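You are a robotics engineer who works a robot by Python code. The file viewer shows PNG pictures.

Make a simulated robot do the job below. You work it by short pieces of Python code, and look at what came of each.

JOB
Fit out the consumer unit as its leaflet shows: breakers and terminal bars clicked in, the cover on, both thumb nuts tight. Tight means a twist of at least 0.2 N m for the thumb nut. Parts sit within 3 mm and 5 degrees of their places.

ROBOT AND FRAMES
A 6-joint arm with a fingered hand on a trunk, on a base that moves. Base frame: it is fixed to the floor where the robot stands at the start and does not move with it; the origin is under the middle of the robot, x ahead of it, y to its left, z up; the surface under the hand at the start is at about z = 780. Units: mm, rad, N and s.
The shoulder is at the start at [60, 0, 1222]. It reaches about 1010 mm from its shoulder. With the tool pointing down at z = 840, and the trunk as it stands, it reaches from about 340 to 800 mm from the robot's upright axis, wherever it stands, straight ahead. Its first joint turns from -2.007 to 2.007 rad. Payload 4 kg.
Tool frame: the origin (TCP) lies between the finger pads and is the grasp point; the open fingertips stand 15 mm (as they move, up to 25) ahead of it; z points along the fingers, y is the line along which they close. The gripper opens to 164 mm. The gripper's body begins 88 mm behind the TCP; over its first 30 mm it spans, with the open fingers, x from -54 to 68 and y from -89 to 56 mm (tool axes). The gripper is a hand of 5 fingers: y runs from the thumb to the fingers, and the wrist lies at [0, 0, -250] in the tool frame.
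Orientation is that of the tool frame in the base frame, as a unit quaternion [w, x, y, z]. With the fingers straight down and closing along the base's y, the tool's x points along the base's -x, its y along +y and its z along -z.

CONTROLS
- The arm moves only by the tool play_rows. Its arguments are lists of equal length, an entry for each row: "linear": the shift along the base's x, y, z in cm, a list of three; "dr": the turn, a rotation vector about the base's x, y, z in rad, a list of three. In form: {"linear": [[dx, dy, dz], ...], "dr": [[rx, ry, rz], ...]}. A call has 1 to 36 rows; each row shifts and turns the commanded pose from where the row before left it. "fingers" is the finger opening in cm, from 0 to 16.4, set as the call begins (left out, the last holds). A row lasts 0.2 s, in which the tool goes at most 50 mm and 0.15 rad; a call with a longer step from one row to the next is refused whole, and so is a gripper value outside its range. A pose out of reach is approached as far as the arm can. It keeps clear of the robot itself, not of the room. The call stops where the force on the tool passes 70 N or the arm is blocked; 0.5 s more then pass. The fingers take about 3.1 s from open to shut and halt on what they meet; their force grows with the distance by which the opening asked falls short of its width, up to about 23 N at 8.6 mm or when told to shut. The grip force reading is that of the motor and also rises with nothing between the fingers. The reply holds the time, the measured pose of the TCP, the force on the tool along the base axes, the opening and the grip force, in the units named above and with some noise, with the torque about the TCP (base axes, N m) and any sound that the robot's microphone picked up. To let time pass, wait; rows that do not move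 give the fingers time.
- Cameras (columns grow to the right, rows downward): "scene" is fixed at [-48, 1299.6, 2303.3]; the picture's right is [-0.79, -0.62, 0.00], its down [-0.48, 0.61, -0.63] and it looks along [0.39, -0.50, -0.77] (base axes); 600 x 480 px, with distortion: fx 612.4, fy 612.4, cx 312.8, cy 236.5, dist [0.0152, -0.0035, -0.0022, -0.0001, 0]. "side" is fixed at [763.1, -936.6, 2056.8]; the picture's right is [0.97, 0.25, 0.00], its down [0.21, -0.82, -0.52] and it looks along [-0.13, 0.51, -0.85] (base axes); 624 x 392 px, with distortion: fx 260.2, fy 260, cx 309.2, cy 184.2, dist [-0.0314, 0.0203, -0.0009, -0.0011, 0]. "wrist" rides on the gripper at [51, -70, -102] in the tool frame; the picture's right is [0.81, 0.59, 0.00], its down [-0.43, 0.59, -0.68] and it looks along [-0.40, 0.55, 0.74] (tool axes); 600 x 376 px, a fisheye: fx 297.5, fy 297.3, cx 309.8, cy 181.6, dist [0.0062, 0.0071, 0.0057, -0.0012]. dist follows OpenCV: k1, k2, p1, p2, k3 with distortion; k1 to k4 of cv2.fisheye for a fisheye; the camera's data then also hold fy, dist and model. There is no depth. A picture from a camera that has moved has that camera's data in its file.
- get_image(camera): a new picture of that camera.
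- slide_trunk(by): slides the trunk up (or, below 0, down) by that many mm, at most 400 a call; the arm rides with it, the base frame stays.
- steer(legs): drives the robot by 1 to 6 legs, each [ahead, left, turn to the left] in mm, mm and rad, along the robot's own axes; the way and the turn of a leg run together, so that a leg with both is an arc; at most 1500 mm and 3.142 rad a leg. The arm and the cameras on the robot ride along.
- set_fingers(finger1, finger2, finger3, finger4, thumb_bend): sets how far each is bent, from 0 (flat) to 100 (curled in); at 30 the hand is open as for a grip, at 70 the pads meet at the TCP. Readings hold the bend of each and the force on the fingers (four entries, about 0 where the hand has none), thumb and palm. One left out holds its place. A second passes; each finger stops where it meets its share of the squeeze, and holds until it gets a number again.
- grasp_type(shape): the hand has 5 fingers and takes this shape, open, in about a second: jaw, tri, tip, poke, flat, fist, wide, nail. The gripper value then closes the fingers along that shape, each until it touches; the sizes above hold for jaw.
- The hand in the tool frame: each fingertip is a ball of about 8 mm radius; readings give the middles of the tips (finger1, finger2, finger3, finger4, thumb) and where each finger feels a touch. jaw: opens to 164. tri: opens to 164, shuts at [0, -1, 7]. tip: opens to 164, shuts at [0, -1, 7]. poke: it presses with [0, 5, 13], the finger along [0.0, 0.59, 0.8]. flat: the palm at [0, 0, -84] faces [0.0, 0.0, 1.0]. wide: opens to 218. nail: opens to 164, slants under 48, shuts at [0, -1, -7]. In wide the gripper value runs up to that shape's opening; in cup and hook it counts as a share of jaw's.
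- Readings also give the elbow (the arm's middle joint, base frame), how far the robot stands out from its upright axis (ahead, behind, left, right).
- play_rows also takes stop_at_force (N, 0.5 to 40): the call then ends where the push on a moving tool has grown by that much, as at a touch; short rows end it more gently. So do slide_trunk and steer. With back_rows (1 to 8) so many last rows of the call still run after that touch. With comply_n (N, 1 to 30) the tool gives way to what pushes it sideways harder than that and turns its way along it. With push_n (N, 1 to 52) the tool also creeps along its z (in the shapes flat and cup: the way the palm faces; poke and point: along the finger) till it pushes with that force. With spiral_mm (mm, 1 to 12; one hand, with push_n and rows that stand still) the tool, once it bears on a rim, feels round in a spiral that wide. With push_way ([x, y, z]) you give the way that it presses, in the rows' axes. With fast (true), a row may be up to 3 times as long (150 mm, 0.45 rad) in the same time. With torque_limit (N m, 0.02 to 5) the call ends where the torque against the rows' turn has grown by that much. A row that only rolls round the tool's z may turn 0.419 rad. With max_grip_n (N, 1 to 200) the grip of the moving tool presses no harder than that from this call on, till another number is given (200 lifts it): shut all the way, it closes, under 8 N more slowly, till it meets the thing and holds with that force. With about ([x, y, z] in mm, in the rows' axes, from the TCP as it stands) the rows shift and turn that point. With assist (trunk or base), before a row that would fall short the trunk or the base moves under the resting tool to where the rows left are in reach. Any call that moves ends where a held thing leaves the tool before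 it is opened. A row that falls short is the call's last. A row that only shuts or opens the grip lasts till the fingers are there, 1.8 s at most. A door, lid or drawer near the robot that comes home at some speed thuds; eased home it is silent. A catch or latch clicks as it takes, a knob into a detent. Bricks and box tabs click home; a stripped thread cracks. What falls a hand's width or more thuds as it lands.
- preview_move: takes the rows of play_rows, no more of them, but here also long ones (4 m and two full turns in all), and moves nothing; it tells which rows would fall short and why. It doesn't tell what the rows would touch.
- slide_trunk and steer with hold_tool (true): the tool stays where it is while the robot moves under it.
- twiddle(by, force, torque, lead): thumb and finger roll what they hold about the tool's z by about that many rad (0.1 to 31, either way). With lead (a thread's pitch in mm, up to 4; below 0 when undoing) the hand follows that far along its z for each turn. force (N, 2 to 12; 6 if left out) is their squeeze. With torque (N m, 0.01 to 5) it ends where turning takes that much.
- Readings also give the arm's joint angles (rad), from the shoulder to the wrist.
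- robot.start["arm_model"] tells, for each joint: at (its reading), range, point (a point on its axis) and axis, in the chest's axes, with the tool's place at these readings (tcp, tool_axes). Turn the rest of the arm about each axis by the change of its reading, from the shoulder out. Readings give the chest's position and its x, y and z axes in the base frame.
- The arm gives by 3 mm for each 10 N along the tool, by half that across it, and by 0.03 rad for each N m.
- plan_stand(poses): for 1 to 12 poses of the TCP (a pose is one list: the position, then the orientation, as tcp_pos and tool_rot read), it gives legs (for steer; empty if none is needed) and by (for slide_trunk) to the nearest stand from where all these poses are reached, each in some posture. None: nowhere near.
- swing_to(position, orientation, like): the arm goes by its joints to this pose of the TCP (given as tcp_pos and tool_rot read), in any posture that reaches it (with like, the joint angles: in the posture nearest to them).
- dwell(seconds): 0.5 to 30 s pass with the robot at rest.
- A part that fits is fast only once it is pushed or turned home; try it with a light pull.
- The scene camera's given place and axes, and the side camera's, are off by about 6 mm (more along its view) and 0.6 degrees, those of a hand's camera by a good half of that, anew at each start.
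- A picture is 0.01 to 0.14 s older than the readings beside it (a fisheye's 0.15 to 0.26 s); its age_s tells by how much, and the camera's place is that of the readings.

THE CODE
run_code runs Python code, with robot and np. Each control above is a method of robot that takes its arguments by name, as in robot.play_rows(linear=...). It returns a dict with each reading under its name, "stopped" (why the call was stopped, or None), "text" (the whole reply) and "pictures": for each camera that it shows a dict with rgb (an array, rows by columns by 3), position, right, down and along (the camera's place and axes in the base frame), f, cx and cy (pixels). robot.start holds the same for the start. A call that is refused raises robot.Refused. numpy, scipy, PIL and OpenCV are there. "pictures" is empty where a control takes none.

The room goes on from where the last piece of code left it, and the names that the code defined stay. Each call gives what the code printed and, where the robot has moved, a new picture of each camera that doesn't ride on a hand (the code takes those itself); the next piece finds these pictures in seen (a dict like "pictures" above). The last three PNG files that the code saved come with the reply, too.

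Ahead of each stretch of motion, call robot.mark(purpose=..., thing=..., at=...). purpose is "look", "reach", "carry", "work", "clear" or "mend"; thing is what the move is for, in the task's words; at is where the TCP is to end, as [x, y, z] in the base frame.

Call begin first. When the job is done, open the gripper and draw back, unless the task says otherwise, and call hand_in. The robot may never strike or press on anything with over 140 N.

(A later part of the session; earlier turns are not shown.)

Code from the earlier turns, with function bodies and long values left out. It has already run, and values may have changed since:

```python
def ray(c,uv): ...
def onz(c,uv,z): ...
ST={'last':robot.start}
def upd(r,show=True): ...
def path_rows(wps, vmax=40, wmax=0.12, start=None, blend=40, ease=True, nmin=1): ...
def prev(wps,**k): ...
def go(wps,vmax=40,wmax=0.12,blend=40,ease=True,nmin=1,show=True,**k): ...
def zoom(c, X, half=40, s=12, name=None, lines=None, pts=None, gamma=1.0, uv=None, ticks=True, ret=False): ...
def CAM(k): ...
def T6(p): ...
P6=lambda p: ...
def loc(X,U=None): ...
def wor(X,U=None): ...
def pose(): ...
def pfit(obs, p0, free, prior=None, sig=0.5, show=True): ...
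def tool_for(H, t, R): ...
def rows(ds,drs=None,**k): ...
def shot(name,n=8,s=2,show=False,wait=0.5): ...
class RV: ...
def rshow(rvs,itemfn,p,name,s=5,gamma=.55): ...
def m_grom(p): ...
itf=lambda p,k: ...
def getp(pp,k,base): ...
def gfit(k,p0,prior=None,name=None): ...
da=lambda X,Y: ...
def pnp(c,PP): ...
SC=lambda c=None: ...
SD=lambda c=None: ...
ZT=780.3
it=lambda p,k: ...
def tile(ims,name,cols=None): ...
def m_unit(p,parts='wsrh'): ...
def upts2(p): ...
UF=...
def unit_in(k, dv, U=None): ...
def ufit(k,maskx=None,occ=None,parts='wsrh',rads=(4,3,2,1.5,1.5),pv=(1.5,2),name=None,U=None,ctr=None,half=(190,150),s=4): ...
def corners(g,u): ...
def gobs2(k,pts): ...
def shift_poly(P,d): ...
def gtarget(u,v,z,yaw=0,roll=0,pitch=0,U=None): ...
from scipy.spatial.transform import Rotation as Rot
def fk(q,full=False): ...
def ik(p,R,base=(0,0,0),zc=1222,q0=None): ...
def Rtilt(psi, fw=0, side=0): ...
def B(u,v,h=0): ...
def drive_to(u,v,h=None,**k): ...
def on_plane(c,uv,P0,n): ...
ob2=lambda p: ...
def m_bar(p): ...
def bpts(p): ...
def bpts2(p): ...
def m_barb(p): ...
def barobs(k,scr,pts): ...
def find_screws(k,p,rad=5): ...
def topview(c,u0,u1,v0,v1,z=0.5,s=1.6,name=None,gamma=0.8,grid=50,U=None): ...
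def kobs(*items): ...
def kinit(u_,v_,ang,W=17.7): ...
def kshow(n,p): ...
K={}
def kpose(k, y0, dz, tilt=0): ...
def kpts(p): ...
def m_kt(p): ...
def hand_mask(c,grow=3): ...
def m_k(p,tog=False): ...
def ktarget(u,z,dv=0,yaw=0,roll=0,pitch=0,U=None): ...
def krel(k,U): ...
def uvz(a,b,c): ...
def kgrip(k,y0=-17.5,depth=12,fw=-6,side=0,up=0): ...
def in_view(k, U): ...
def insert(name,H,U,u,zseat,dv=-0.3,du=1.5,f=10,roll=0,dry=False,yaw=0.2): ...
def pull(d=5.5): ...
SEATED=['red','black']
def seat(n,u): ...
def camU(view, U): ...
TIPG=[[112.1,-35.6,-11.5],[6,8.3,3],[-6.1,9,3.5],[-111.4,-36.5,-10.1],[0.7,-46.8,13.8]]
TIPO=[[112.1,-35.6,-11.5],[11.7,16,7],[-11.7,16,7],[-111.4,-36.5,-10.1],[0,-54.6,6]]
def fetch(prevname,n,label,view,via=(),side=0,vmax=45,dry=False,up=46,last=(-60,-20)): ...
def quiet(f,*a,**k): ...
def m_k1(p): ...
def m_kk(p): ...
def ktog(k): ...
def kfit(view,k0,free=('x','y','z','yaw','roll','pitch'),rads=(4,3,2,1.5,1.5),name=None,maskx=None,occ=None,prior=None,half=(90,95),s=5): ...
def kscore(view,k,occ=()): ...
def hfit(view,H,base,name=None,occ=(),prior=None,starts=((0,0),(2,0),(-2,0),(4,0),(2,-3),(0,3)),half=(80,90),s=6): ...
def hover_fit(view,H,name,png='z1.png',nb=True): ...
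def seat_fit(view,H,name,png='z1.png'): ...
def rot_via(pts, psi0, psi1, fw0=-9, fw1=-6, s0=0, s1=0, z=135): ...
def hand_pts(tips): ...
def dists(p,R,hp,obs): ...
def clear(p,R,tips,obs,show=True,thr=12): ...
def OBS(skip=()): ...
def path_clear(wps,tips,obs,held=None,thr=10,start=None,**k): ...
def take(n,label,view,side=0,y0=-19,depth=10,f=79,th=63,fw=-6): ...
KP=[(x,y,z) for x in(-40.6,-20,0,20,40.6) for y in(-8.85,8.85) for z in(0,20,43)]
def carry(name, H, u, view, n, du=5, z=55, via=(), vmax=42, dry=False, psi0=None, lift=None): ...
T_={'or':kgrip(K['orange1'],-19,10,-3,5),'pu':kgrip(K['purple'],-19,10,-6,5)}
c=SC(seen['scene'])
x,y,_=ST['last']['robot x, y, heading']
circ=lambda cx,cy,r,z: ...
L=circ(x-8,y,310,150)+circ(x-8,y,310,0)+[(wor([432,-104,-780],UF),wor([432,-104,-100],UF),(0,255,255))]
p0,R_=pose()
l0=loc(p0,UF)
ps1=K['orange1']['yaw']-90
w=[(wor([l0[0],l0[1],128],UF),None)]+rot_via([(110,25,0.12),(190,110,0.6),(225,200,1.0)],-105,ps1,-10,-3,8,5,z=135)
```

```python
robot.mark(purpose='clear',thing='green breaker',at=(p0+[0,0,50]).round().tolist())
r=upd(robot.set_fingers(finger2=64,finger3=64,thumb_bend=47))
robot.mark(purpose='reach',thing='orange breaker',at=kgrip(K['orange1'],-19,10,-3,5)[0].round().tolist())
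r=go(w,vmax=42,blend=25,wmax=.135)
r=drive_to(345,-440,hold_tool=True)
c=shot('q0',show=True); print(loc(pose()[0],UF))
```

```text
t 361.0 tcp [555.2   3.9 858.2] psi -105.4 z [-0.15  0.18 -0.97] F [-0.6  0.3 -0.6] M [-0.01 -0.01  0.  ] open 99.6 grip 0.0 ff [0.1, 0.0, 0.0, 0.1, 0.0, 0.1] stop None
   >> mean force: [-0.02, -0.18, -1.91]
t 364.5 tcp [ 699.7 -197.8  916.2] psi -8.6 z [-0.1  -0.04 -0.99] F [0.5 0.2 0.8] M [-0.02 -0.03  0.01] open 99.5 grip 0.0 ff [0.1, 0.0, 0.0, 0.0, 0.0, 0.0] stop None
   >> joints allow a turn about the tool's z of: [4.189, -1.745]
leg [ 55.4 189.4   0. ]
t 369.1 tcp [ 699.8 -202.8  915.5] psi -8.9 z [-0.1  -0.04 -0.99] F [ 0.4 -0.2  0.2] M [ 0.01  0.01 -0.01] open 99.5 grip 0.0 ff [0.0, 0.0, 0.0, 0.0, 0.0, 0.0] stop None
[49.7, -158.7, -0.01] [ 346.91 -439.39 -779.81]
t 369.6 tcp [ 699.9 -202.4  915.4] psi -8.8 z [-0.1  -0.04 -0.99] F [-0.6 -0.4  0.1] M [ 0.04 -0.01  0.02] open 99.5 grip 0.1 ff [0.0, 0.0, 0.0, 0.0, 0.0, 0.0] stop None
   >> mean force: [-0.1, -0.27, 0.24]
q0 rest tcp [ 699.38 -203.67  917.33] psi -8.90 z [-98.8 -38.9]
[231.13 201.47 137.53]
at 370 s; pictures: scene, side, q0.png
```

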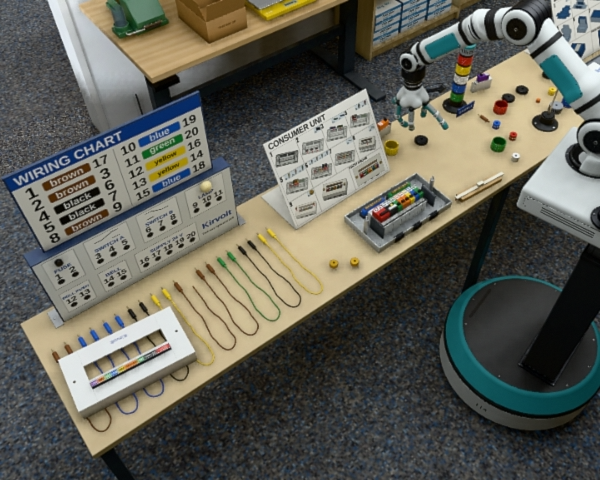

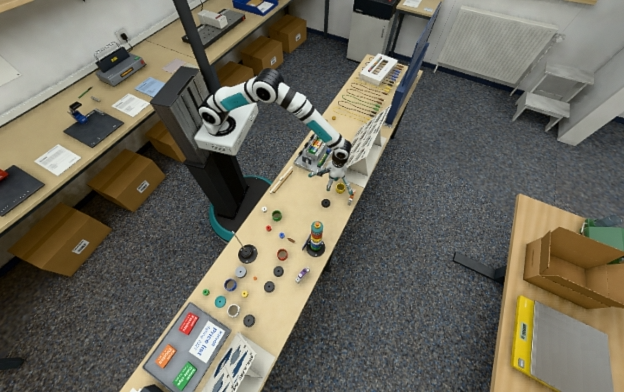

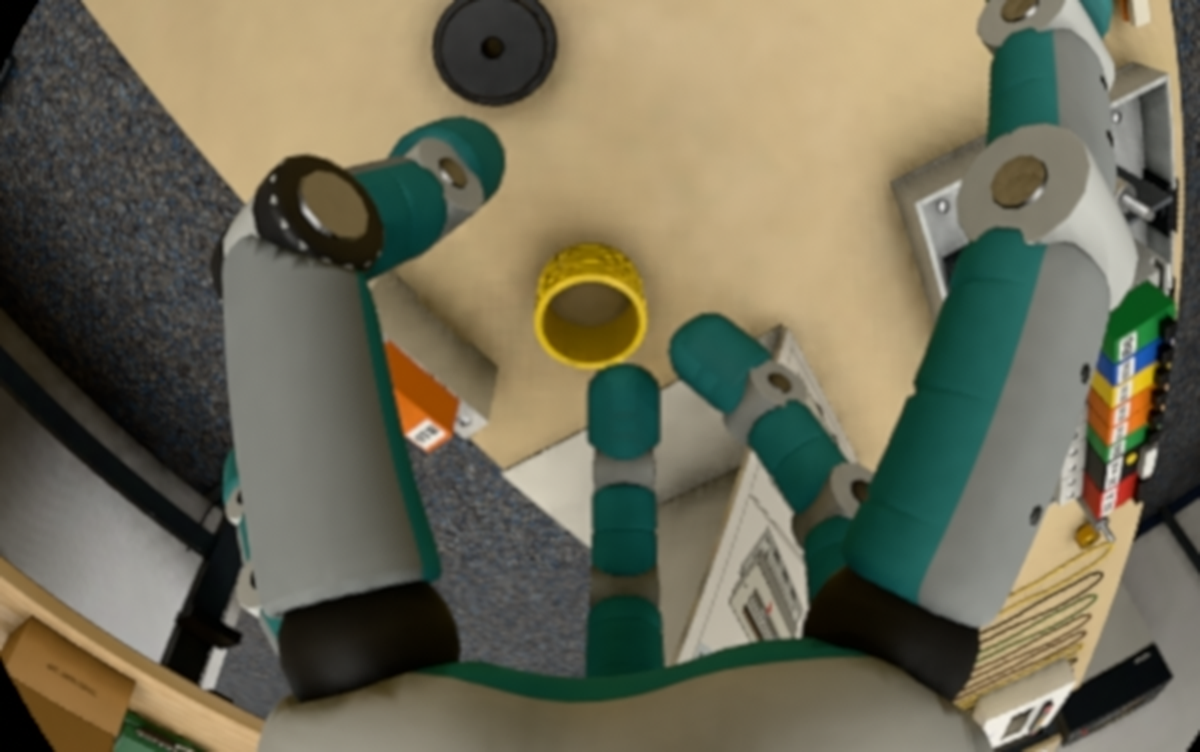

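```python
K['orange1']=kfit('q0',K['orange1'],free=('x','y','z','yaw'),prior=dict(z=0.7),name='z1.png',half=(45,55),s=8,rads=(5,4,3,2,1.5,1.5)); kshow('orange1',K['orange1'])
c=CAM('q0'); t=wor([0,152,0],UF); nrm=T6(P6(UF))[1]@np.array([0,-268,148])/np.hypot(268,148)
print('base corners',loc(onz(c,(390.5,163),ZT+2),UF),loc(onz(c,(252,235),ZT+2),UF))
for uv in[(374,226),(355,282),(340,330)]:
    r_=ray(c,uv); X=c['position']+r_*((t-c['position'])@nrm)/(r_@nrm); print(loc(X,UF))
pb,Rb=kgrip(K['orange1'],-19,9.5,-3,5,up=46)
w=[(pb+uvz(14,-30,18),Rb),(pb,Rb)]
r=prev(w+[kgrip(K['orange1'],-19,10,-3,5)],vmax=30,blend=20); path_clear(w+[kgrip(K['orange1'],-19,10,-3,5)],TIPO,OBS(['orange1']),thr=40,vmax=30,blend=20)
```

```text
n [82] cost 3.7 x=820.82(0.87) y=-211.21(0.49) z=780.37(0.68) yaw=82.75(1.40)
    q0 [-0. -0. -0. -0. -0. -0.]
orange1 u 208.7 v 321.0 ang 187.0
base corners [111.6  167.71   2.49] [105.7  353.38   2.49]
[127.45 200.99  88.72]
[127.95 225.56 133.19]
[124.77 243.36 165.43]
8 rows: every row is in reach
fingertips at the last pose, as now bent (base frame): [[709.0, -212.0, 866.0], [813.0, -173.0, 837.0], [837.0, -176.0, 835.0], [929.0, -241.0, 846.0], [816.0, -246.0, 840.0]]
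path: [('leaflet', 'f2', 30.0, 4), ('leaflet', 'body', 18.1, 4)] of 8
at 370 s; pictures: scene, side, z1.png
```

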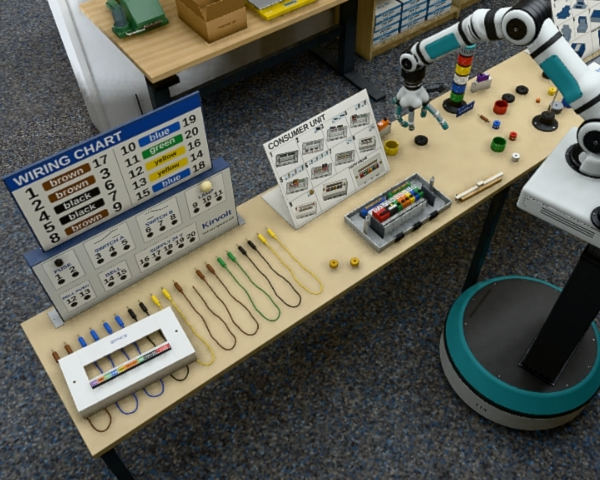

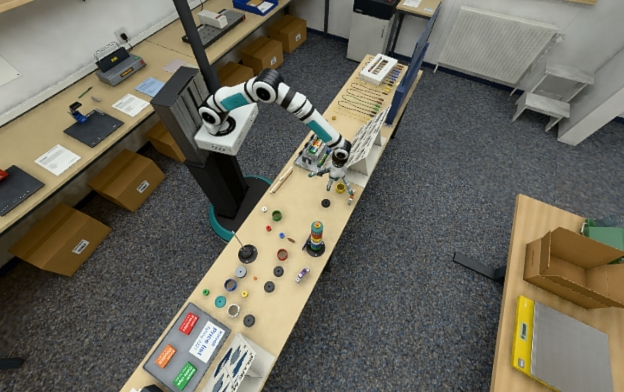

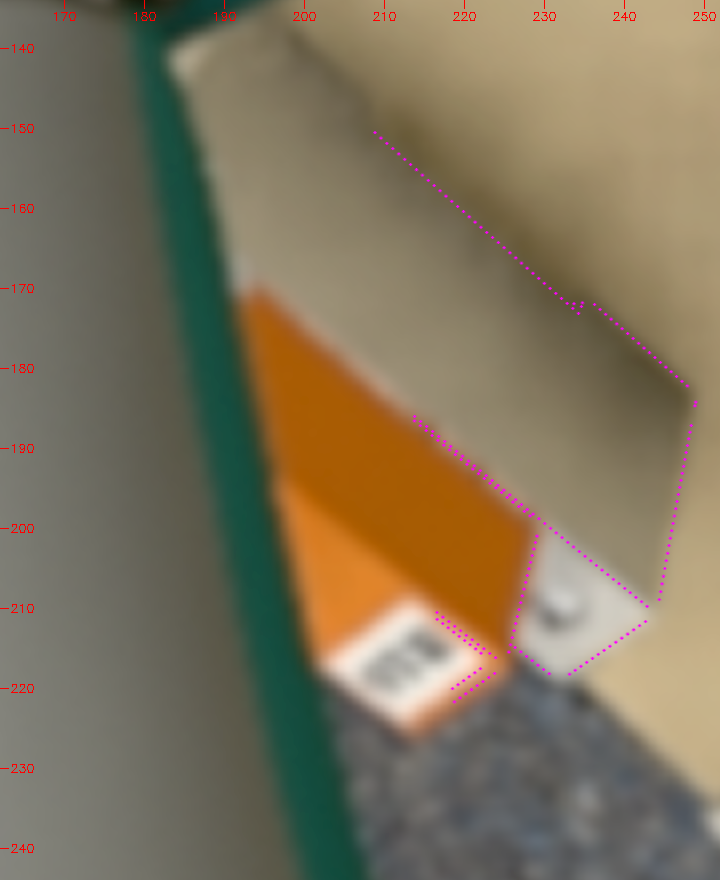

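```python
r=go(w,vmax=30,blend=20)
c=shot('q1',show=False)
K['orange1']=kfit('q1',K['orange1'],free=('x','y','z','yaw'),prior=dict(z=0.7),name='z1.png',half=(75,80),s=5,rads=(6,4,3,2,1.5,1.5)); kshow('orange1',K['orange1'])
p,R=kgrip(K['orange1'],-19,10,-3,5); r=prev([(p+[0,0,22],R),(p,R)],vmax=15,blend=10); print(ST['last']['joint angles'])
```

```text
t 371.8 tcp [ 821.4 -189.9  891. ] psi -7.3 z [-0.1  -0.04 -0.99] F [-0.5  0.2  0.3] M [ 0.03 -0.01  0.01] open 99.5 grip 0.1 ff [0.0, 0.0, 0.0, 0.1, 0.0, 0.1] stop None
   >> joints allow a turn about the tool's z of: [4.363, -1.396]
t 372.3 tcp [ 821.5 -189.9  891. ] psi -7.3 z [-0.1  -0.04 -0.99] F [0.2 0.3 0.9] M [0.02 0.01 0.02] open 99.5 grip 0.2 ff [0.0, 0.1, 0.1, 0.0, 0.1, 0.1] stop None
   >> mean force: [-0.5, -0.03, -0.56]
q1 rest tcp [ 822.26 -191.18  890.79] psi -7.45 z [-95.7 -42.2]
n [187] cost 5.5 x=819.48(0.21) y=-210.64(0.18) z=780.24(0.57) yaw=81.82(0.42)
    q1 [ 0. -0.  0. -0. -0. -0.]
orange1 u 208.4 v 319.6 ang 186.0
5 rows: every row is in reach
fingertips at the last pose, as now bent (base frame): [[709.0, -211.0, 866.0], [814.0, -173.0, 837.0], [837.0, -177.0, 835.0], [929.0, -243.0, 847.0], [815.0, -246.0, 840.0]]
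[0.028, 1.302, 0.0, 0.705, -0.047, 1.225, -1.457]
at 372 s; pictures: scene, side, z1.png
```

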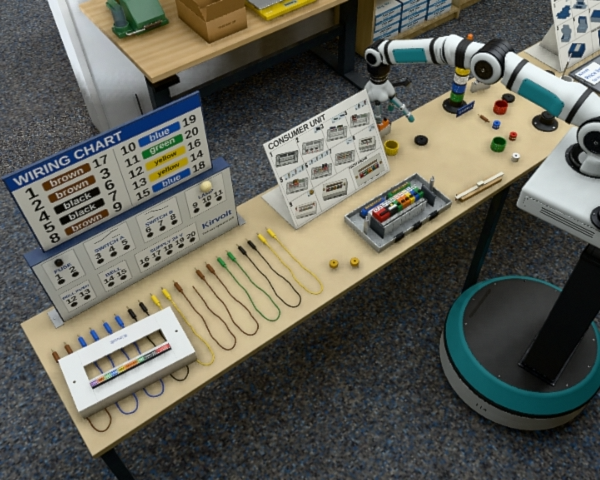

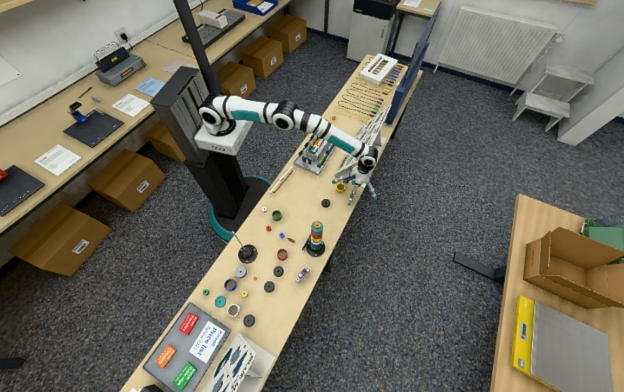

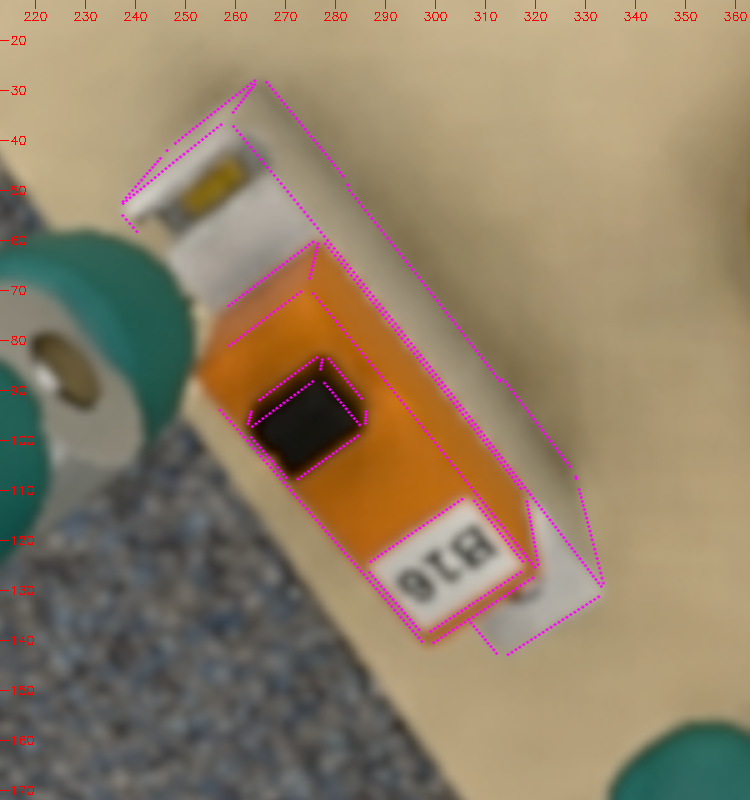

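```python
H=take('orange1','orange breaker','q2',side=5,fw=-3,depth=11.5)
viaQ=[(225,210,0.05),(180,90,0.6)]
w=carry('orange breaker',H,81,'q3','orange1',via=viaQ,lift=120,dry=True,du=4,z=60)
path_clear(w,TIPG,{k:v for k,v in OBS().items() if k in('misc','unit','leaflet')},held=(H,KP),thr=40,vmax=42,blend=25,wmax=.135)
```

```text
clear: []
t 373.9 tcp [ 823.9 -192.9  842.1] psi -7.8 z [-0.09 -0.04 -0.99] F [-0.3 -0.9  0. ] M [ 0.    0.02 -0.02] open 99.5 grip 0.0 ff [0.0, 0.0, 0.0, 0.0, 0.0, 0.1] stop None
   >> joints allow a turn about the tool's z of: [4.363, -1.571]
t 375.0 tcp [ 825.  -193.4  844.2] psi -7.8 z [-0.09 -0.05 -0.99] F [ 0.2 -0.6  3.8] M [-0.28  0.06 -0.02] open 99.2 grip 12.7 ff [0.0, 7.1, 6.6, 0.0, 11.0, 0.0] stop None
   >> mean force: [0.04, -0.46, 1.68] | touch: [-, [6.8, 4.5, 5.4], [-5.0, 4.3, 4.6], -, [-0.4, -40.8, 11.9]]
[1.0, 70.0, 70.0, 5.0, 58.0] [[112.1, -35.6, -11.5], [6.7, 9.1, 3.7], [-6.1, 9.3, 3.3], [-111.4, -36.5, -10.1], [0.1, -46.6, 12.6]]
q2 rest tcp [ 824.39 -191.49  843.89] psi -7.95 z [-92.1 -44.9]
scores [112.8, 112.7, 111.8, 108.1, 101.9, 54.0]
n [229] cost 13.9 x=820.65(0.30) y=-205.50(0.54) z=783.73(0.69) yaw=81.05(0.35) roll=-0.37(0.28) pitch=-4.13(0.43)
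in hand t [ -3.42 -10.92  60.82] rot(deg) [89.63 -5.23 -7.48]
19 rows: every row is in reach
fingertips at the last pose, as now bent (base frame): [[543.0, 98.0, 923.0], [560.0, -12.0, 893.0], [557.0, -26.0, 893.0], [490.0, -118.0, 902.0], [505.0, -6.0, 891.0]]
path: [('greenB', 'held', 4.7, 18)] of 19
path: [('unit', 'held', 13.0, 15), ('leaflet', 'f2', 26.9, 2), ('leaflet', 'f3', 34.4, 3), ('leaflet', 'body', 14.6, 2)] of 19
at 375 s; pictures: scene, side, z1.png
```

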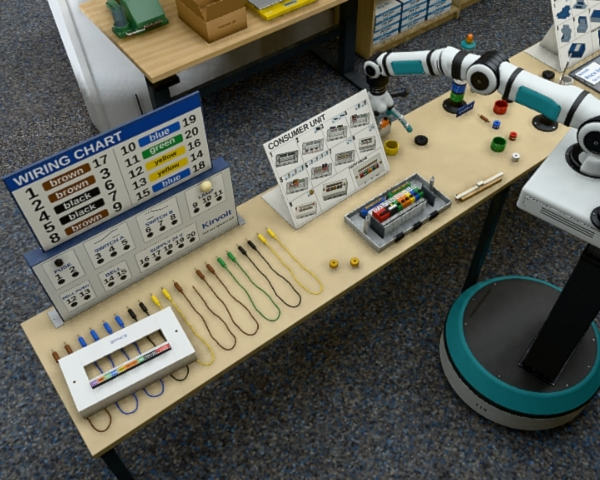

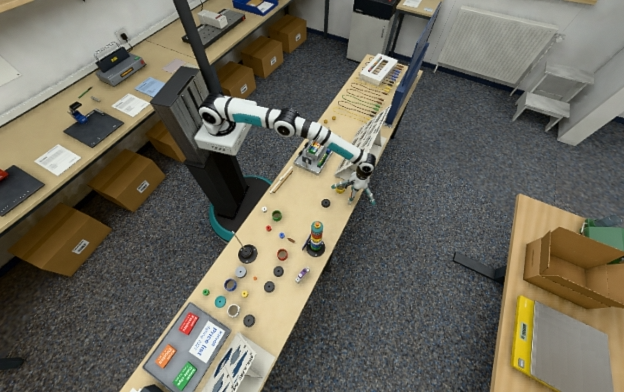

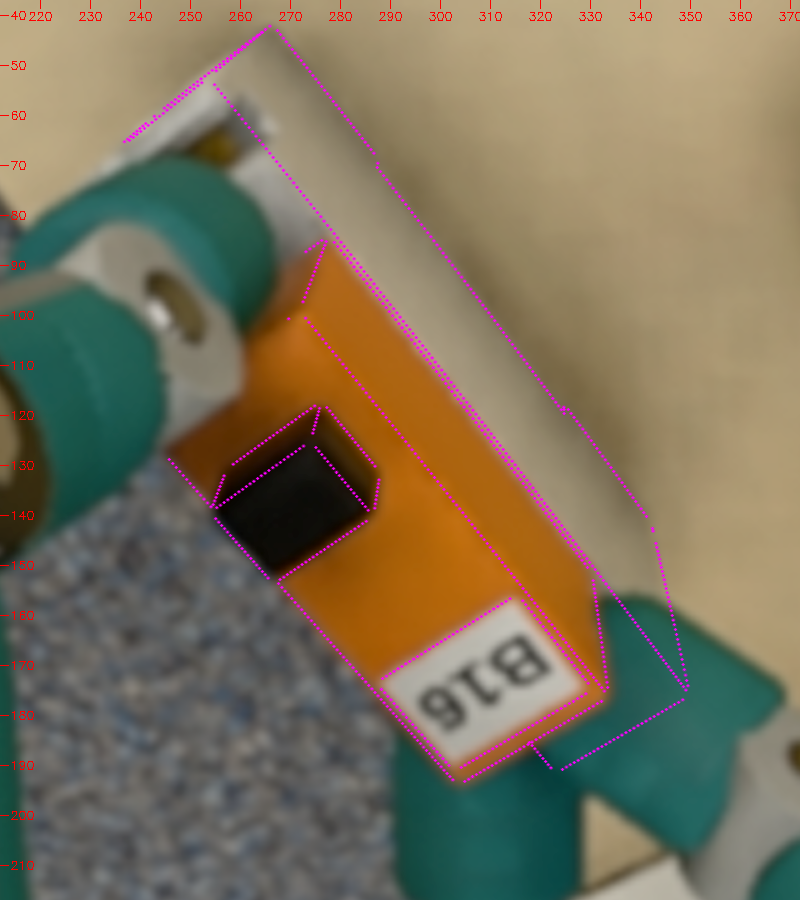

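```python
viaQ=[(240,235,0.03),(195,95,0.6)]
w=carry('orange breaker',H,81,'q3','orange1',via=viaQ,lift=95,dry=True,du=4,z=60)
path_clear(w,TIPG,{k:v for k,v in OBS().items() if k in('misc','unit','leaflet')},held=(H,KP),thr=40,vmax=42,blend=25,wmax=.135)
carry('orange breaker',H,81,'q3','orange1',via=viaQ,lift=95,du=4,z=60)
k3,H,u3,kn=hover_fit('q3',H,'orange1',png='z2.png')
pp,RR=tool_for(H,*ktarget(81,14.2)); clear(pp,RR,TIPG,OBS(['orange1']),thr=12)
```

```text
19 rows: every row is in reach
fingertips at the last pose, as now bent (base frame): [[542.0, 98.0, 923.0], [559.0, -12.0, 893.0], [556.0, -26.0, 893.0], [489.0, -118.0, 902.0], [504.0, -6.0, 891.0]]
path: [('greenB', 'held', 4.7, 18)] of 19
path: [('unit', 'held', 13.0, 15), ('leaflet', 'f2', 31.7, 1), ('leaflet', 'body', 19.5, 1)] of 19
19 rows: every row is in reach
fingertips at the last pose, as now bent (base frame): [[542.0, 98.0, 923.0], [559.0, -12.0, 893.0], [556.0, -26.0, 893.0], [489.0, -118.0, 902.0], [504.0, -6.0, 891.0]]
path: [('greenB', 'held', 4.7, 18)] of 19
t 379.2 tcp [549.9 -20.5 897.9] psi -103.2 z [-0.1   0.12 -0.99] F [ 0.   0.5 -0.8] M [ 0.   -0.02  0.01] open 99.7 grip 12.2 ff [0.1, 7.5, 6.6, 0.0, 10.9, 0.0] stop None
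   >> touch: [-, [6.3, 5.1, 5.4], [-4.7, 5.1, 4.2], -, [0.2, -40.7, 11.9]] | joints allow a turn about the tool's z of: [2.618, -3.142]
t 379.7 tcp [550.1 -20.3 897.9] psi -103.0 z [-0.1   0.12 -0.99] F [-0.4  0.4 -0.5] M [-0.01  0.01  0.01] open 99.7 grip 12.4 ff [0.0, 7.6, 6.7, 0.1, 10.8, 0.0] stop None
   >> mean force: [0.19, -0.38, -1.21] | touch: [-, [6.3, 5.0, 6.2], [-5.5, 5.1, 3.8], -, [-0.8, -41.4, 10.6]]
q3 rest tcp [548.83 -19.47 898.68] psi -103.12 z [-93.3 117.7]
[1.0, 70.0, 70.0, 5.0, 58.0] [[112.1, -35.6, -11.5], [6.7, 9.1, 3.7], [-6.1, 9.3, 3.3], [-111.4, -36.5, -10.1], [0.1, -46.6, 12.6]]
scores [156.4, 155.9, 155.3, 153.2, 102.8, 102.0]
n [283] cost 14.9 x=533.76(0.52) y=-15.17(0.24) z=838.74(0.56) yaw=-13.54(0.33) roll=-1.57(0.20) pitch=-2.80(0.45)
in hand t [-4.97 -8.46 61.17] rot(deg) [90.48 -6.95 -9.58]
n [217] cost 8.0 
    q3 [ 0.4  -0.07  0.17  0.1   0.16 -0.16]
n [139] cost 4.5 x=536.80(0.24) y=10.41(0.25) z=795.53(1.00) yaw=-13.82(0.47)
    q3 [ 0.  0. -0. -0.  0.  0.]
greenB in unit: u 63.47 v -8.24 z 15.90  rot about u,v,z [-0.   -0.    0.37]
orange1 in unit: u 89.01 v -4.92 z 59.12  rot about u,v,z [ 2.81 -1.55  0.61]
clear: [('greenB', 'f2', -0.7), ('greenB', 'f3', 10.2), ('greenB', 'th', 4.4), ('black', 'f1', 10.5), ('greenA', 'f1', 6.2), ('orange2', 'f1', 9.7)]
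at 380 s; pictures: scene, side, z2.png
```

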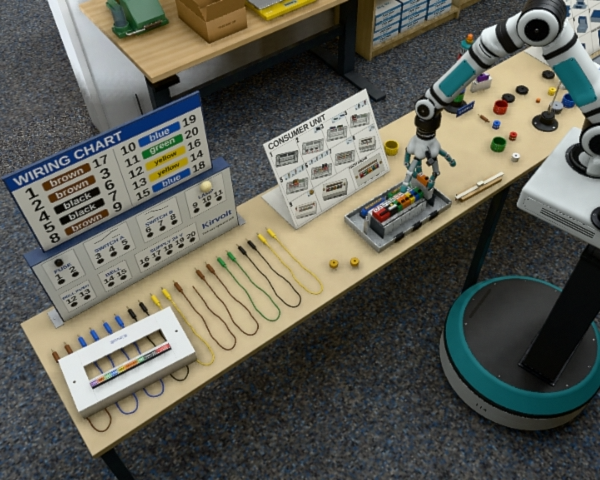

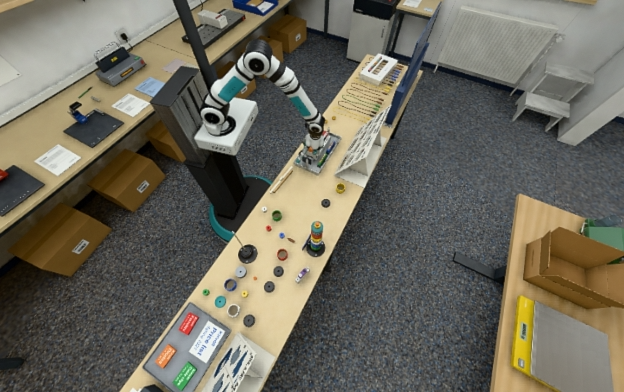

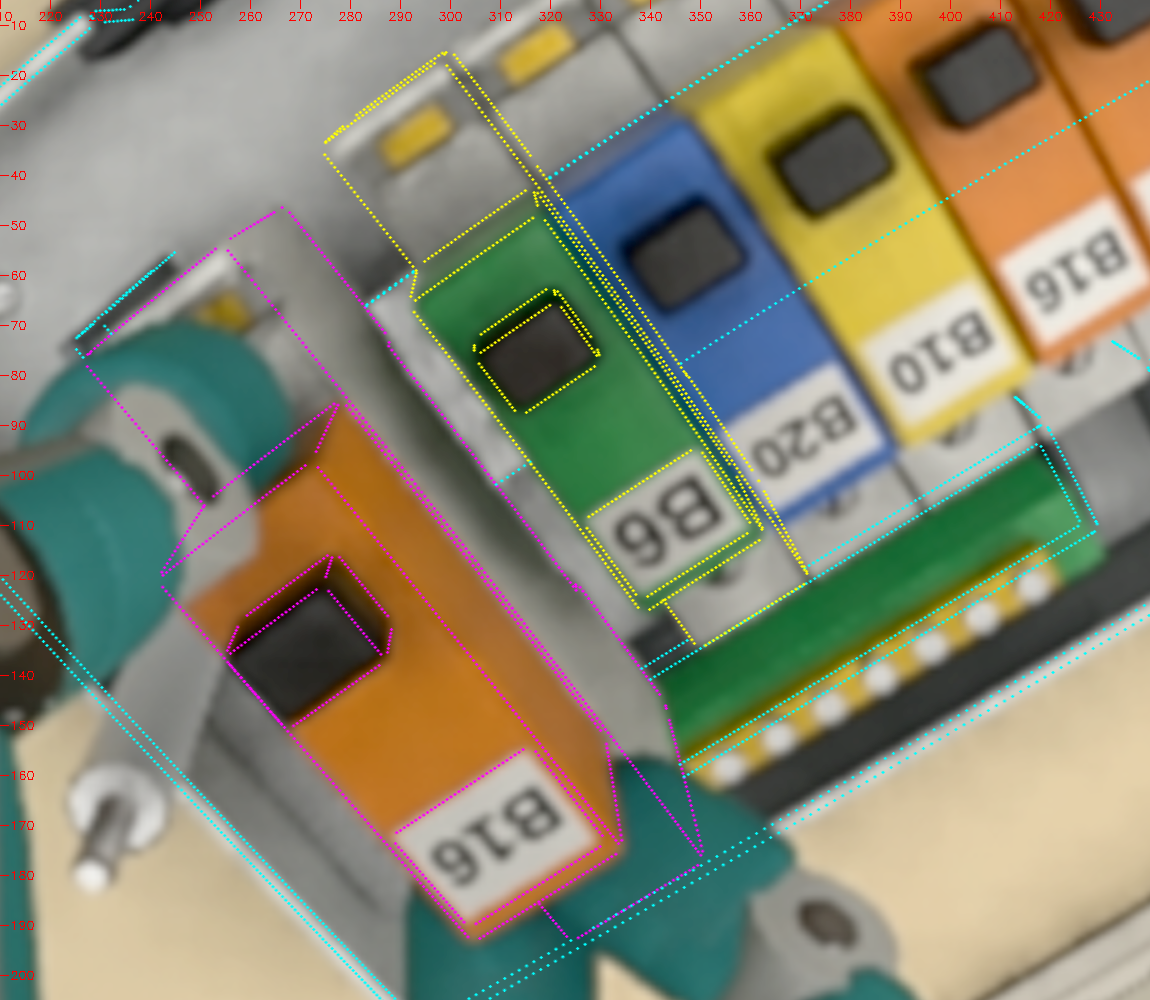

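```python
r=insert('orange breaker',H,u3,81.4,15.0,dv=-0.5)
if 'snap' in r['text']:
    r=pull(5); c=shot('q4',wait=0); k4,u4,kn=seat_fit('q4',H,'orange1')
```

```text
move [ -5.89  -0.07 -38.99] turn [ 2.19  2.35 -0.41]
t 381.2 tcp [549.4 -12.4 858.8] psi -103.3 z [-0.14  0.15 -0.98] F [ 0.  -2.1  0.8] M [0.01 0.   0.12] open 99.7 grip 13.6 ff [0.1, 8.6, 7.2, 0.1, 11.1, 0.0] stop None
   >> touch: [-, [6.8, 5.0, 6.0], [-4.9, 5.8, 3.4], -, [-0.4, -40.9, 10.7]] | joints allow a turn about the tool's z of: [2.793, -3.142]
t 382.4 tcp [550.2 -12.1 857. ] psi -103.3 z [-0.14  0.15 -0.98] F [-1.  -3.1 -0.5] M [-0.03 -0.01  0.05] open 99.8 grip 14.4 ff [0.0, 8.9, 9.2, 0.0, 11.2, 0.0] stop stopped in row 4: the force on the tool changed by as much as was asked; the commanded pose now lies on the row's line, as far along as the tool got
   >> touch: [-, [5.3, 5.4, 7.4], [-4.6, 3.8, 2.4], -, [-0.2, -41.7, 10.0]] | joints allow a turn about the tool's z of: [2.793, -3.142] | stopped in row 4: the force on the tool changed by as much as was asked; the commanded pose now lies on the row's line, as far along as the tool got
at 382 s; pictures: scene, side
```

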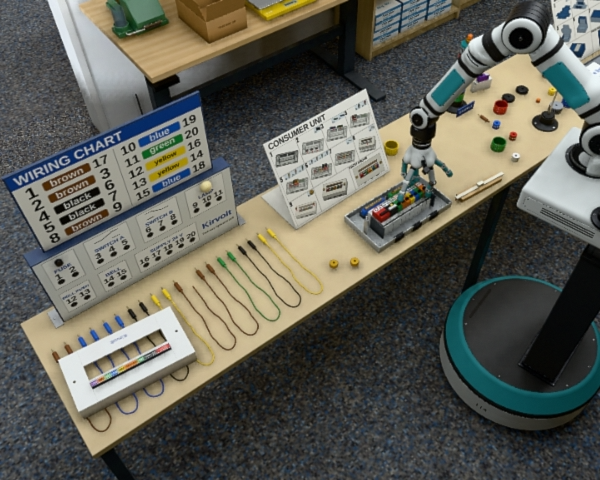

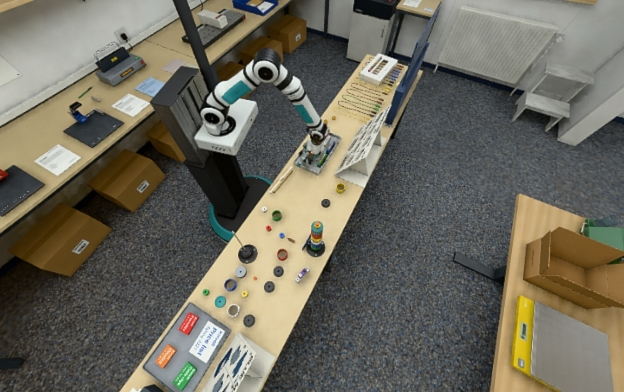

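```python
c=shot('q4',wait=0)
k4,H4,u4,kn=hover_fit('q4',H,'orange1',png='z2.png')
print(ST['last']['fingertips'])
```

```text
q4 rest tcp [550.9  -13.13 855.27] psi -103.37 z [-136.8  150.5]
scores [93.5, 79.5, 76.0, 63.7, 61.2, 60.0]
n [195] cost 13.6 x=534.77(0.63) y=-5.78(0.91) z=797.08(0.60) yaw=-14.46(0.53) roll=0.90(0.77) pitch=-2.17(0.51)
in hand t [-3.52 -7.31 60.28] rot(deg) [ 90.28  -5.65 -11.95]
n [154] cost 8.0 
    q4 [ 0.22 -0.69  1.02  0.27  0.06 -0.11]
n [241] cost 15.9 x=538.51(0.17) y=11.04(0.19) z=792.79(0.61) yaw=-13.43(0.47)
    q4 [-0.  0.  0. -0.  0.  0.]
greenB in unit: u 63.10 v -6.73 z 14.02  rot about u,v,z [-0.   -0.    0.77]
orange1 in unit: u 80.32 v -6.24 z 18.31  rot about u,v,z [ 2.19  0.89 -0.25]
[[112.1, -35.6, -11.5], [6.7, 9.0, 3.6], [-7.0, 8.0, 1.9], [-111.4, -36.5, -10.1], [-0.6, -46.9, 12.7]]
at 382 s; pictures: z2.png
```

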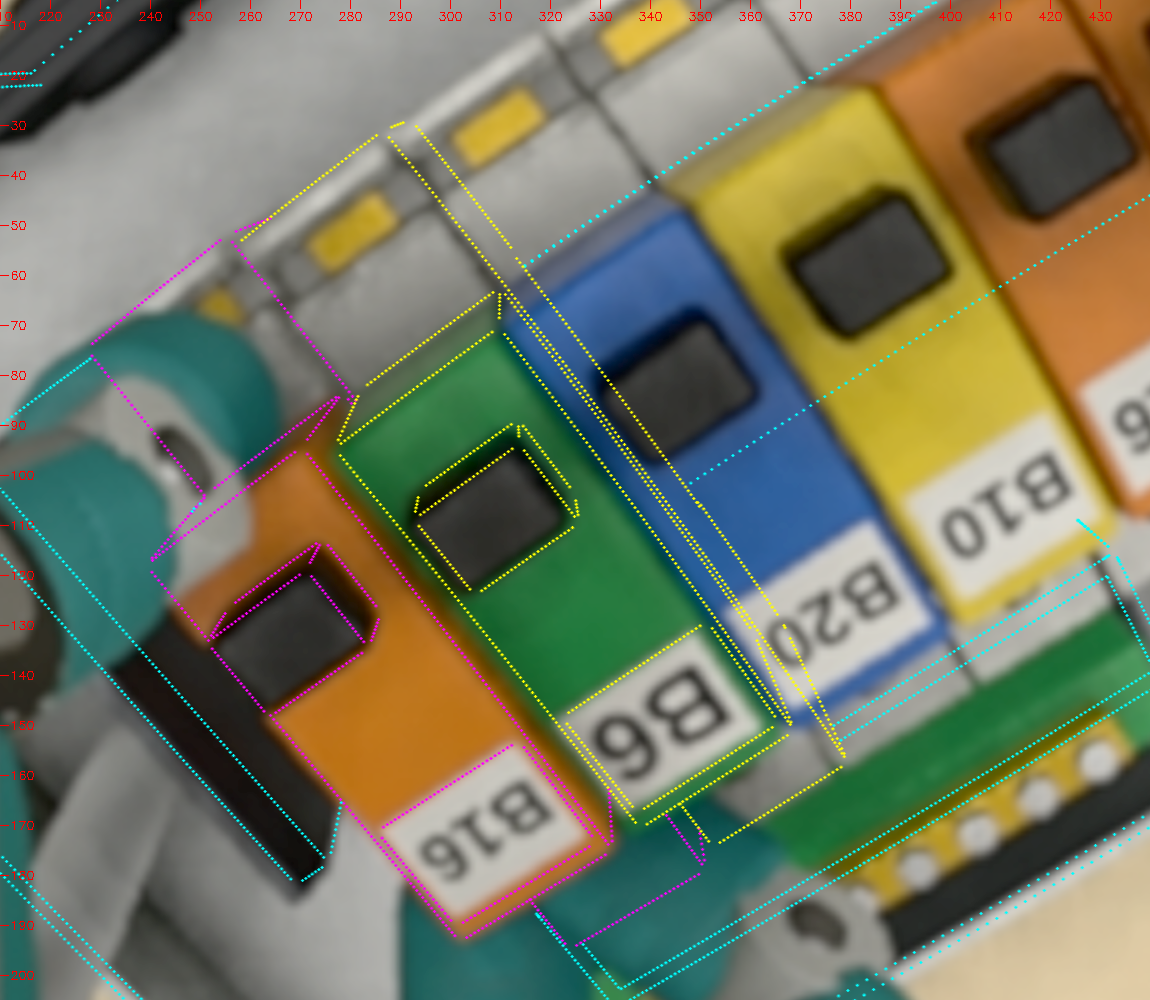

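```python
p0,R_=pose()
pa,Ra=tool_for(H4,*ktarget(81.0,18.3,0.2,0.3,U=u4,roll=0.6)); print(loc(pa,UF)-loc(p0,UF),np.degrees(Rot.from_matrix(Ra@R_.T).as_rotvec()))
pa,Ra=tool_for(H4,*ktarget(81.0,18.3,0.2,0.3,U=u4,roll=-0.6)); print(loc(pa,UF)-loc(p0,UF),np.degrees(Rot.from_matrix(Ra@R_.T).as_rotvec()))
```

```text
[ 0.2   1.26 -0.7 ] [0.24 2.18 0.56]
[-1.01  1.25 -0.66] [-0.92  2.47  0.54]
at 382 s; pictures: none, as the robot has not moved
```

```python
robot.mark(purpose='work',thing='orange breaker',at=(p0+uvz(0.7,1.0,-4)).round().tolist())
rv=np.radians([0.5,2.0,0.3])
r=rows([uvz(0.35,0.4,0),uvz(0.35,0.4,-0.5)]+[uvz(0,0,-3)]*5,[list(rv/2)]*2+[[0,0,0]]*5,stop_at_force=14)
if 'snap' in r['text']:
    r=pull(5); c=shot('q5',wait=0); k4,u4,kn=seat_fit('q5',H,'orange1')
```

```text
t 384.4 tcp [552.3 -13.  852.5] psi -103.2 z [-0.17  0.16 -0.97] F [ 1.4 -1.5  2.2] M [-0.02 -0.06  0.02] open 99.8 grip 16.5 ff [0.1, 10.0, 10.5, 0.0, 11.9, 0.0] stop stopped in row 7: the force on the tool changed by as much as was asked; the commanded pose now lies on the row's line, as far along as the tool got
   >> touch: [-, [4.6, 4.9, 8.0], [-4.0, 2.8, 4.1], -, [0.3, -43.0, 8.9]] | joints allow a turn about the tool's z of: [2.793, -3.142] | heard: snap | stopped in row 7: the force on the tool changed by as much as was asked; the commanded pose now lies on the row's line, as far along as the tool got
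t 385.3 tcp [551.8 -13.3 853. ] psi -103.1 z [-0.16  0.16 -0.97] F [ 3.2 -4.  -7.1] M [-0.13 -0.24  0.06] open 99.7 grip 16.4 ff [0.0, 10.3, 10.9, 0.1, 11.0, 0.0] stop None
   >> mean force: [2.22, -3.94, -6.46] | touch: [-, [5.4, 6.1, 8.2], [-5.2, 5.2, 4.0], -, [0.2, -40.9, 9.8]] | joints allow a turn about the tool's z of: [2.793, -3.142]
q5 rest tcp [550.01 -12.45 853.13] psi -103.12 z [-160.8  162.1]
n [173] cost 7.7 
    q5 [ 0.79  0.39 -0.92 -0.23 -0.17  0.25]
n [178] cost 10.9 x=531.74(0.18) y=-5.54(0.28) z=795.68(0.74) yaw=-13.79(0.51)
    q5 [ 0. -0. -0. -0.  0.  0.]
n [260] cost 13.3 x=536.30(0.13) y=11.24(0.17) z=794.53(0.54) yaw=-13.74(0.54)
    q5 [ 0. -0.  0. -0.  0.  0.]
greenB in unit: u 62.18 v -8.70 z 13.80  rot about u,v,z [0.   0.   0.47]
orange1 in unit: u 79.57 v -9.00 z 14.94  rot about u,v,z [-0.01  0.01  0.42]
at 385 s; pictures: scene, side, z1.png
```

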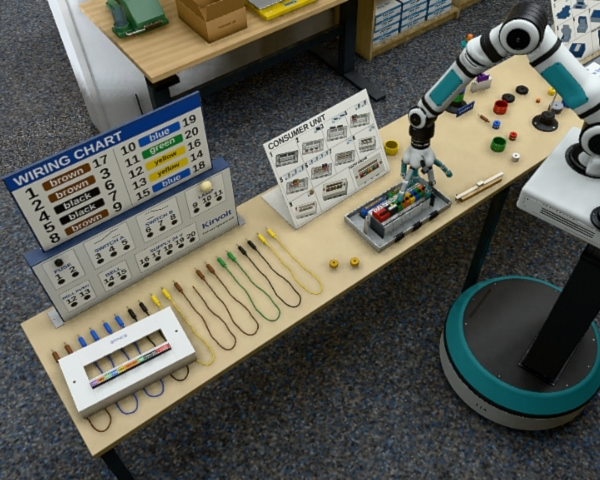

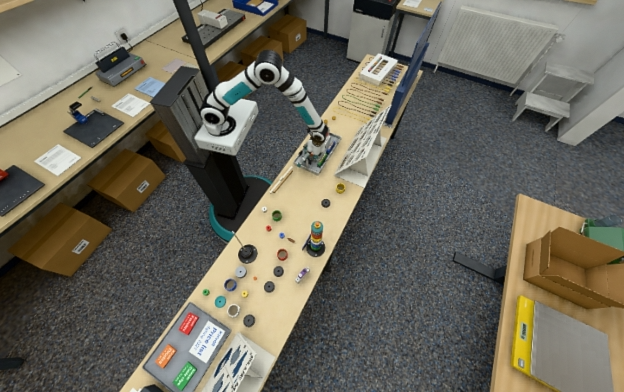

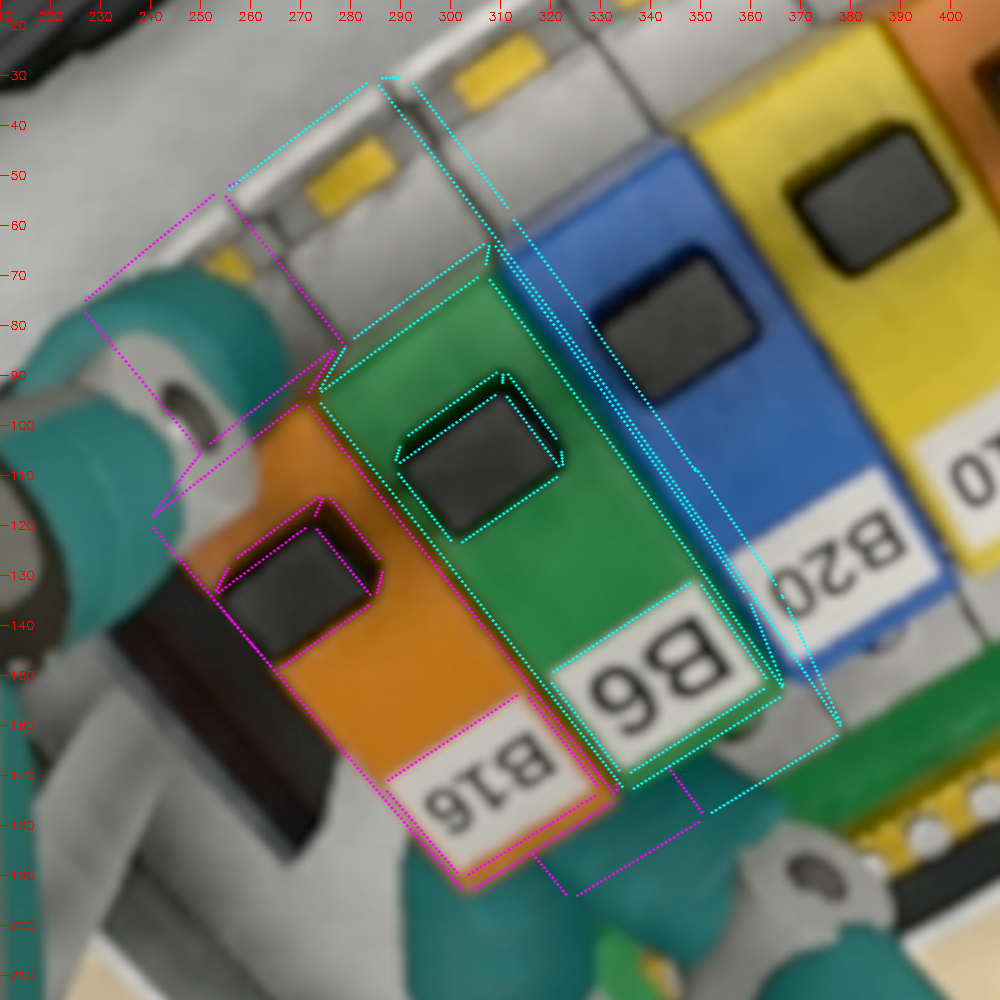

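```python
seat('orange1',81); SEATED.append('orange1')
ps1=K['purple']['yaw']-90; print(ps1)
via=rot_via([(130,20,0.03),(330,70,0.2),(560,100,0.4),(700,160,0.75)],-103,ps1,-11,-6,7,5,z=140)
w=fetch('orange breaker','purple','purple breaker','v1',via=via,dry=True,last=(5,-35),side=5)
path_clear(w,TIPO,{k:v for k,v in OBS().items() if k in('misc','purple','leaflet')},thr=60,vmax=45,blend=25)
prev(w+[kgrip(K['purple'],-19,10,-6,5)],vmax=45,blend=25);
```

```text
-222.18983952950302
25 rows: every row is in reach
fingertips at the last pose, as now bent (base frame): [[755.0, -737.0, 917.0], [648.0, -698.0, 888.0], [640.0, -690.0, 889.0], [592.0, -586.0, 897.0], [683.0, -654.0, 885.0]]
path: [('purple', 'f2', 29.3, 24), ('purple', 'f3', 27.4, 24), ('purple', 'th', 31.7, 24), ('misc', 'f1', 9.9, 16), ('misc', 'f4', 50.9, 0), ('misc', 'cam', 57.2, 17)] of 25
26 rows: every row is in reach
fingertips at the last pose, as now bent (base frame): [[755.0, -737.0, 870.0], [648.0, -698.0, 841.0], [640.0, -689.0, 842.0], [592.0, -586.0, 850.0], [683.0, -653.0, 838.0]]
at 385 s; pictures: scene, side
```

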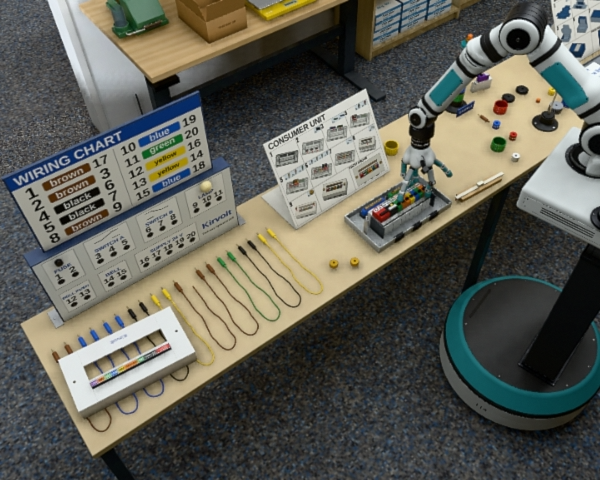

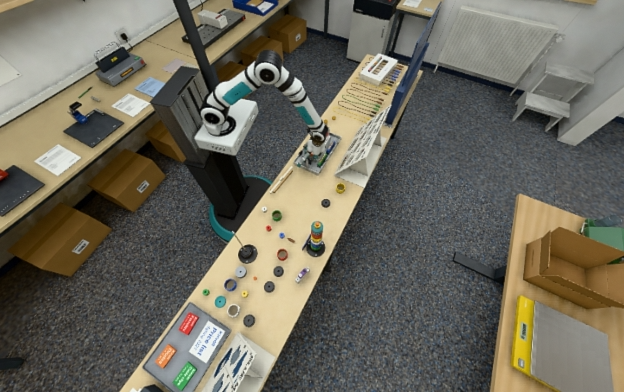

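```python
import itertools
ob={k:v for k,v in OBS().items() if k in('misc',)}
hpO=hand_pts(TIPO)
def minclear(wps,hp,ob,start=None,**k):
    lin,dr=path_rows(wps,start=start,**k); p,R=start or pose(); m=1e9
    for l,d in list(zip(lin,dr))[3:]if False else zip(lin,dr):
        for f in(0.5,0.5):
            p=p+np.array(l)*10*f; R=Rot.from_rotvec(np.array(d)*f).as_matrix()@R
            if loc(p,UF)[0]>380: m=min(m,min(dists(p,R,hp,ob).values()))
    return m,len(lin)
l0=loc(pose()[0],UF); pb,Rb=kgrip(K['purple'],-19,9.5,-6,5,up=46); lb=loc(pb,UF)
res=[]
for v1,f1,u2,v2,f2 in itertools.product((70,90,110),(0.15,0.3,0.5,0.7,0.9),(660,700,740),(120,150,180),(0.3,0.5,0.75,1.0)):
    if f2<f1: continue
    via=rot_via([(130,20,0.03),(560,v1,f1),(u2,v2,f2)],-103,ps1,-11,-6,7,5,z=140)
    w=[(wor([l0[0],l0[1],128],UF),None)]+via+[(wor([lb[0]+10,lb[1]-30,128],UF),Rb),(pb,Rb)]
    m,n=minclear(w,hpO,ob,vmax=45,blend=25); res.append((round(m,1),n,v1,f1,u2,v2,f2))
res.sort(reverse=True); print(res[:12])
```

```text
[(np.float64(50.6), 31, 110, 0.15, 740, 150, 0.3), (np.float64(49.8), 32, 70, 0.15, 740, 120, 1.0), (np.float64(49.6), 31, 90, 0.15, 740, 180, 0.3), (np.float64(48.3), 27, 70, 0.9, 740, 120, 1.0), (np.float64(47.7), 30, 70, 0.3, 740, 120, 1.0), (np.float64(47.0), 26, 70, 0.9, 700, 120, 1.0), (np.float64(46.3), 31, 110, 0.15, 740, 180, 0.3), (np.float64(44.9), 26, 70, 0.5, 740, 120, 1.0), (np.float64(44.9), 25, 70, 0.7, 740, 120, 1.0), (np.float64(44.3), 29, 70, 0.15, 700, 120, 0.75), (np.float64(44.0), 27, 70, 0.9, 740, 150, 1.0), (np.float64(44.0), 26, 70, 0.9, 660, 120, 1.0)]
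at 385 s; pictures: none, as the robot has not moved
```

```python
via=rot_via([(130,20,0.03),(560,70,0.9),(700,120,1.0)],-103,ps1,-11,-6,7,5,z=140)
w=fetch('orange breaker','purple','purple breaker','v1',via=via,dry=True,last=(10,-30),side=5)
path_clear(w,TIPO,{k:v for k,v in OBS().items() if k in('misc','purple','leaflet','unit')},thr=50,vmax=45,blend=25)
fetch('orange breaker','purple','purple breaker','v1',via=via,last=(10,-30),side=5)
print(ST['last']['joint angles'])
```

```text
26 rows: every row is in reach
fingertips at the last pose, as now bent (base frame): [[755.0, -737.0, 917.0], [649.0, -698.0, 888.0], [640.0, -689.0, 889.0], [592.0, -586.0, 897.0], [684.0, -653.0, 885.0]]
path: [('purple', 'f2', 29.3, 25), ('purple', 'f3', 27.4, 25), ('purple', 'th', 31.7, 25), ('unit', 'f2', 35.5, 0), ('unit', 'f3', 17.7, 0), ('unit', 'f4', 34.4, 0), ('unit', 'th', 33.6, 0), ('misc', 'f1', 47.0, 18)] of 26
26 rows: every row is in reach
fingertips at the last pose, as now bent (base frame): [[755.0, -737.0, 917.0], [649.0, -698.0, 888.0], [640.0, -689.0, 889.0], [592.0, -586.0, 897.0], [684.0, -653.0, 885.0]]
t 386.6 tcp [551.1 -12.8 856.8] psi -103.4 z [-0.17  0.16 -0.97] F [ 1.  -3.3  1.9] M [-0.05 -0.06 -0.04] open 99.7 grip 2.1 ff [0.0, 0.0, 3.5, 0.0, 0.0, 0.0] stop None
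   >> mean force: [0.85, -1.59, -0.81] | touch: [-, -, [-7.0, 16.2, 15.3], -, -]
[[112.1, -35.6, -11.5], [12.8, 17.1, 6.1], [-11.7, 14.7, 5.5], [-111.4, -36.5, -10.1], [-0.2, -55.9, 7.0]]
t 392.9 tcp [ 651.2 -688.8  888.2] psi 138.2 z [ 0.13  0.03 -0.99] F [0.1 0.1 1. ] M [-0.01  0.   -0.02] open 99.2 grip 0.0 ff [0.0, 0.0, 0.0, 0.0, 0.1, 0.1] stop None
   >> joints allow a turn about the tool's z of: [1.571, -4.363]
t 393.4 tcp [ 651.  -688.8  888. ] psi 138.2 z [ 0.13  0.03 -0.99] F [ 0.8  0.1 -0.5] M [ 0.03 -0.01 -0.01] open 99.2 grip 0.0 ff [0.0, 0.1, 0.0, 0.1, 0.0, 0.2] stop None
   >> mean force: [0.14, -0.03, -0.01]
v1 rest tcp [ 651.22 -687.84  889.01] psi 138.10 z [129.3  24.5]
[1.0, 64.0, 64.0, 5.0, 47.0] [[112.1, -35.6, -11.5], [12.8, 17.1, 6.1], [-12.2, 16.8, 5.6], [-111.4, -36.5, -10.1], [-0.2, -55.5, 7.4]]
n [98] cost 7.8 x=666.58(0.36) y=-670.82(0.26) z=780.31(0.65) yaw=-131.32(0.64)
    v1 [-0. -0. -0.  0. -0. -0.]
purple u 692.1 v 284.3 ang 332.9
[0.808, 1.346, 0.0, 0.632, 0.129, 1.094, 1.436]
at 393 s; pictures: scene, side, v1.png, z1.png
```

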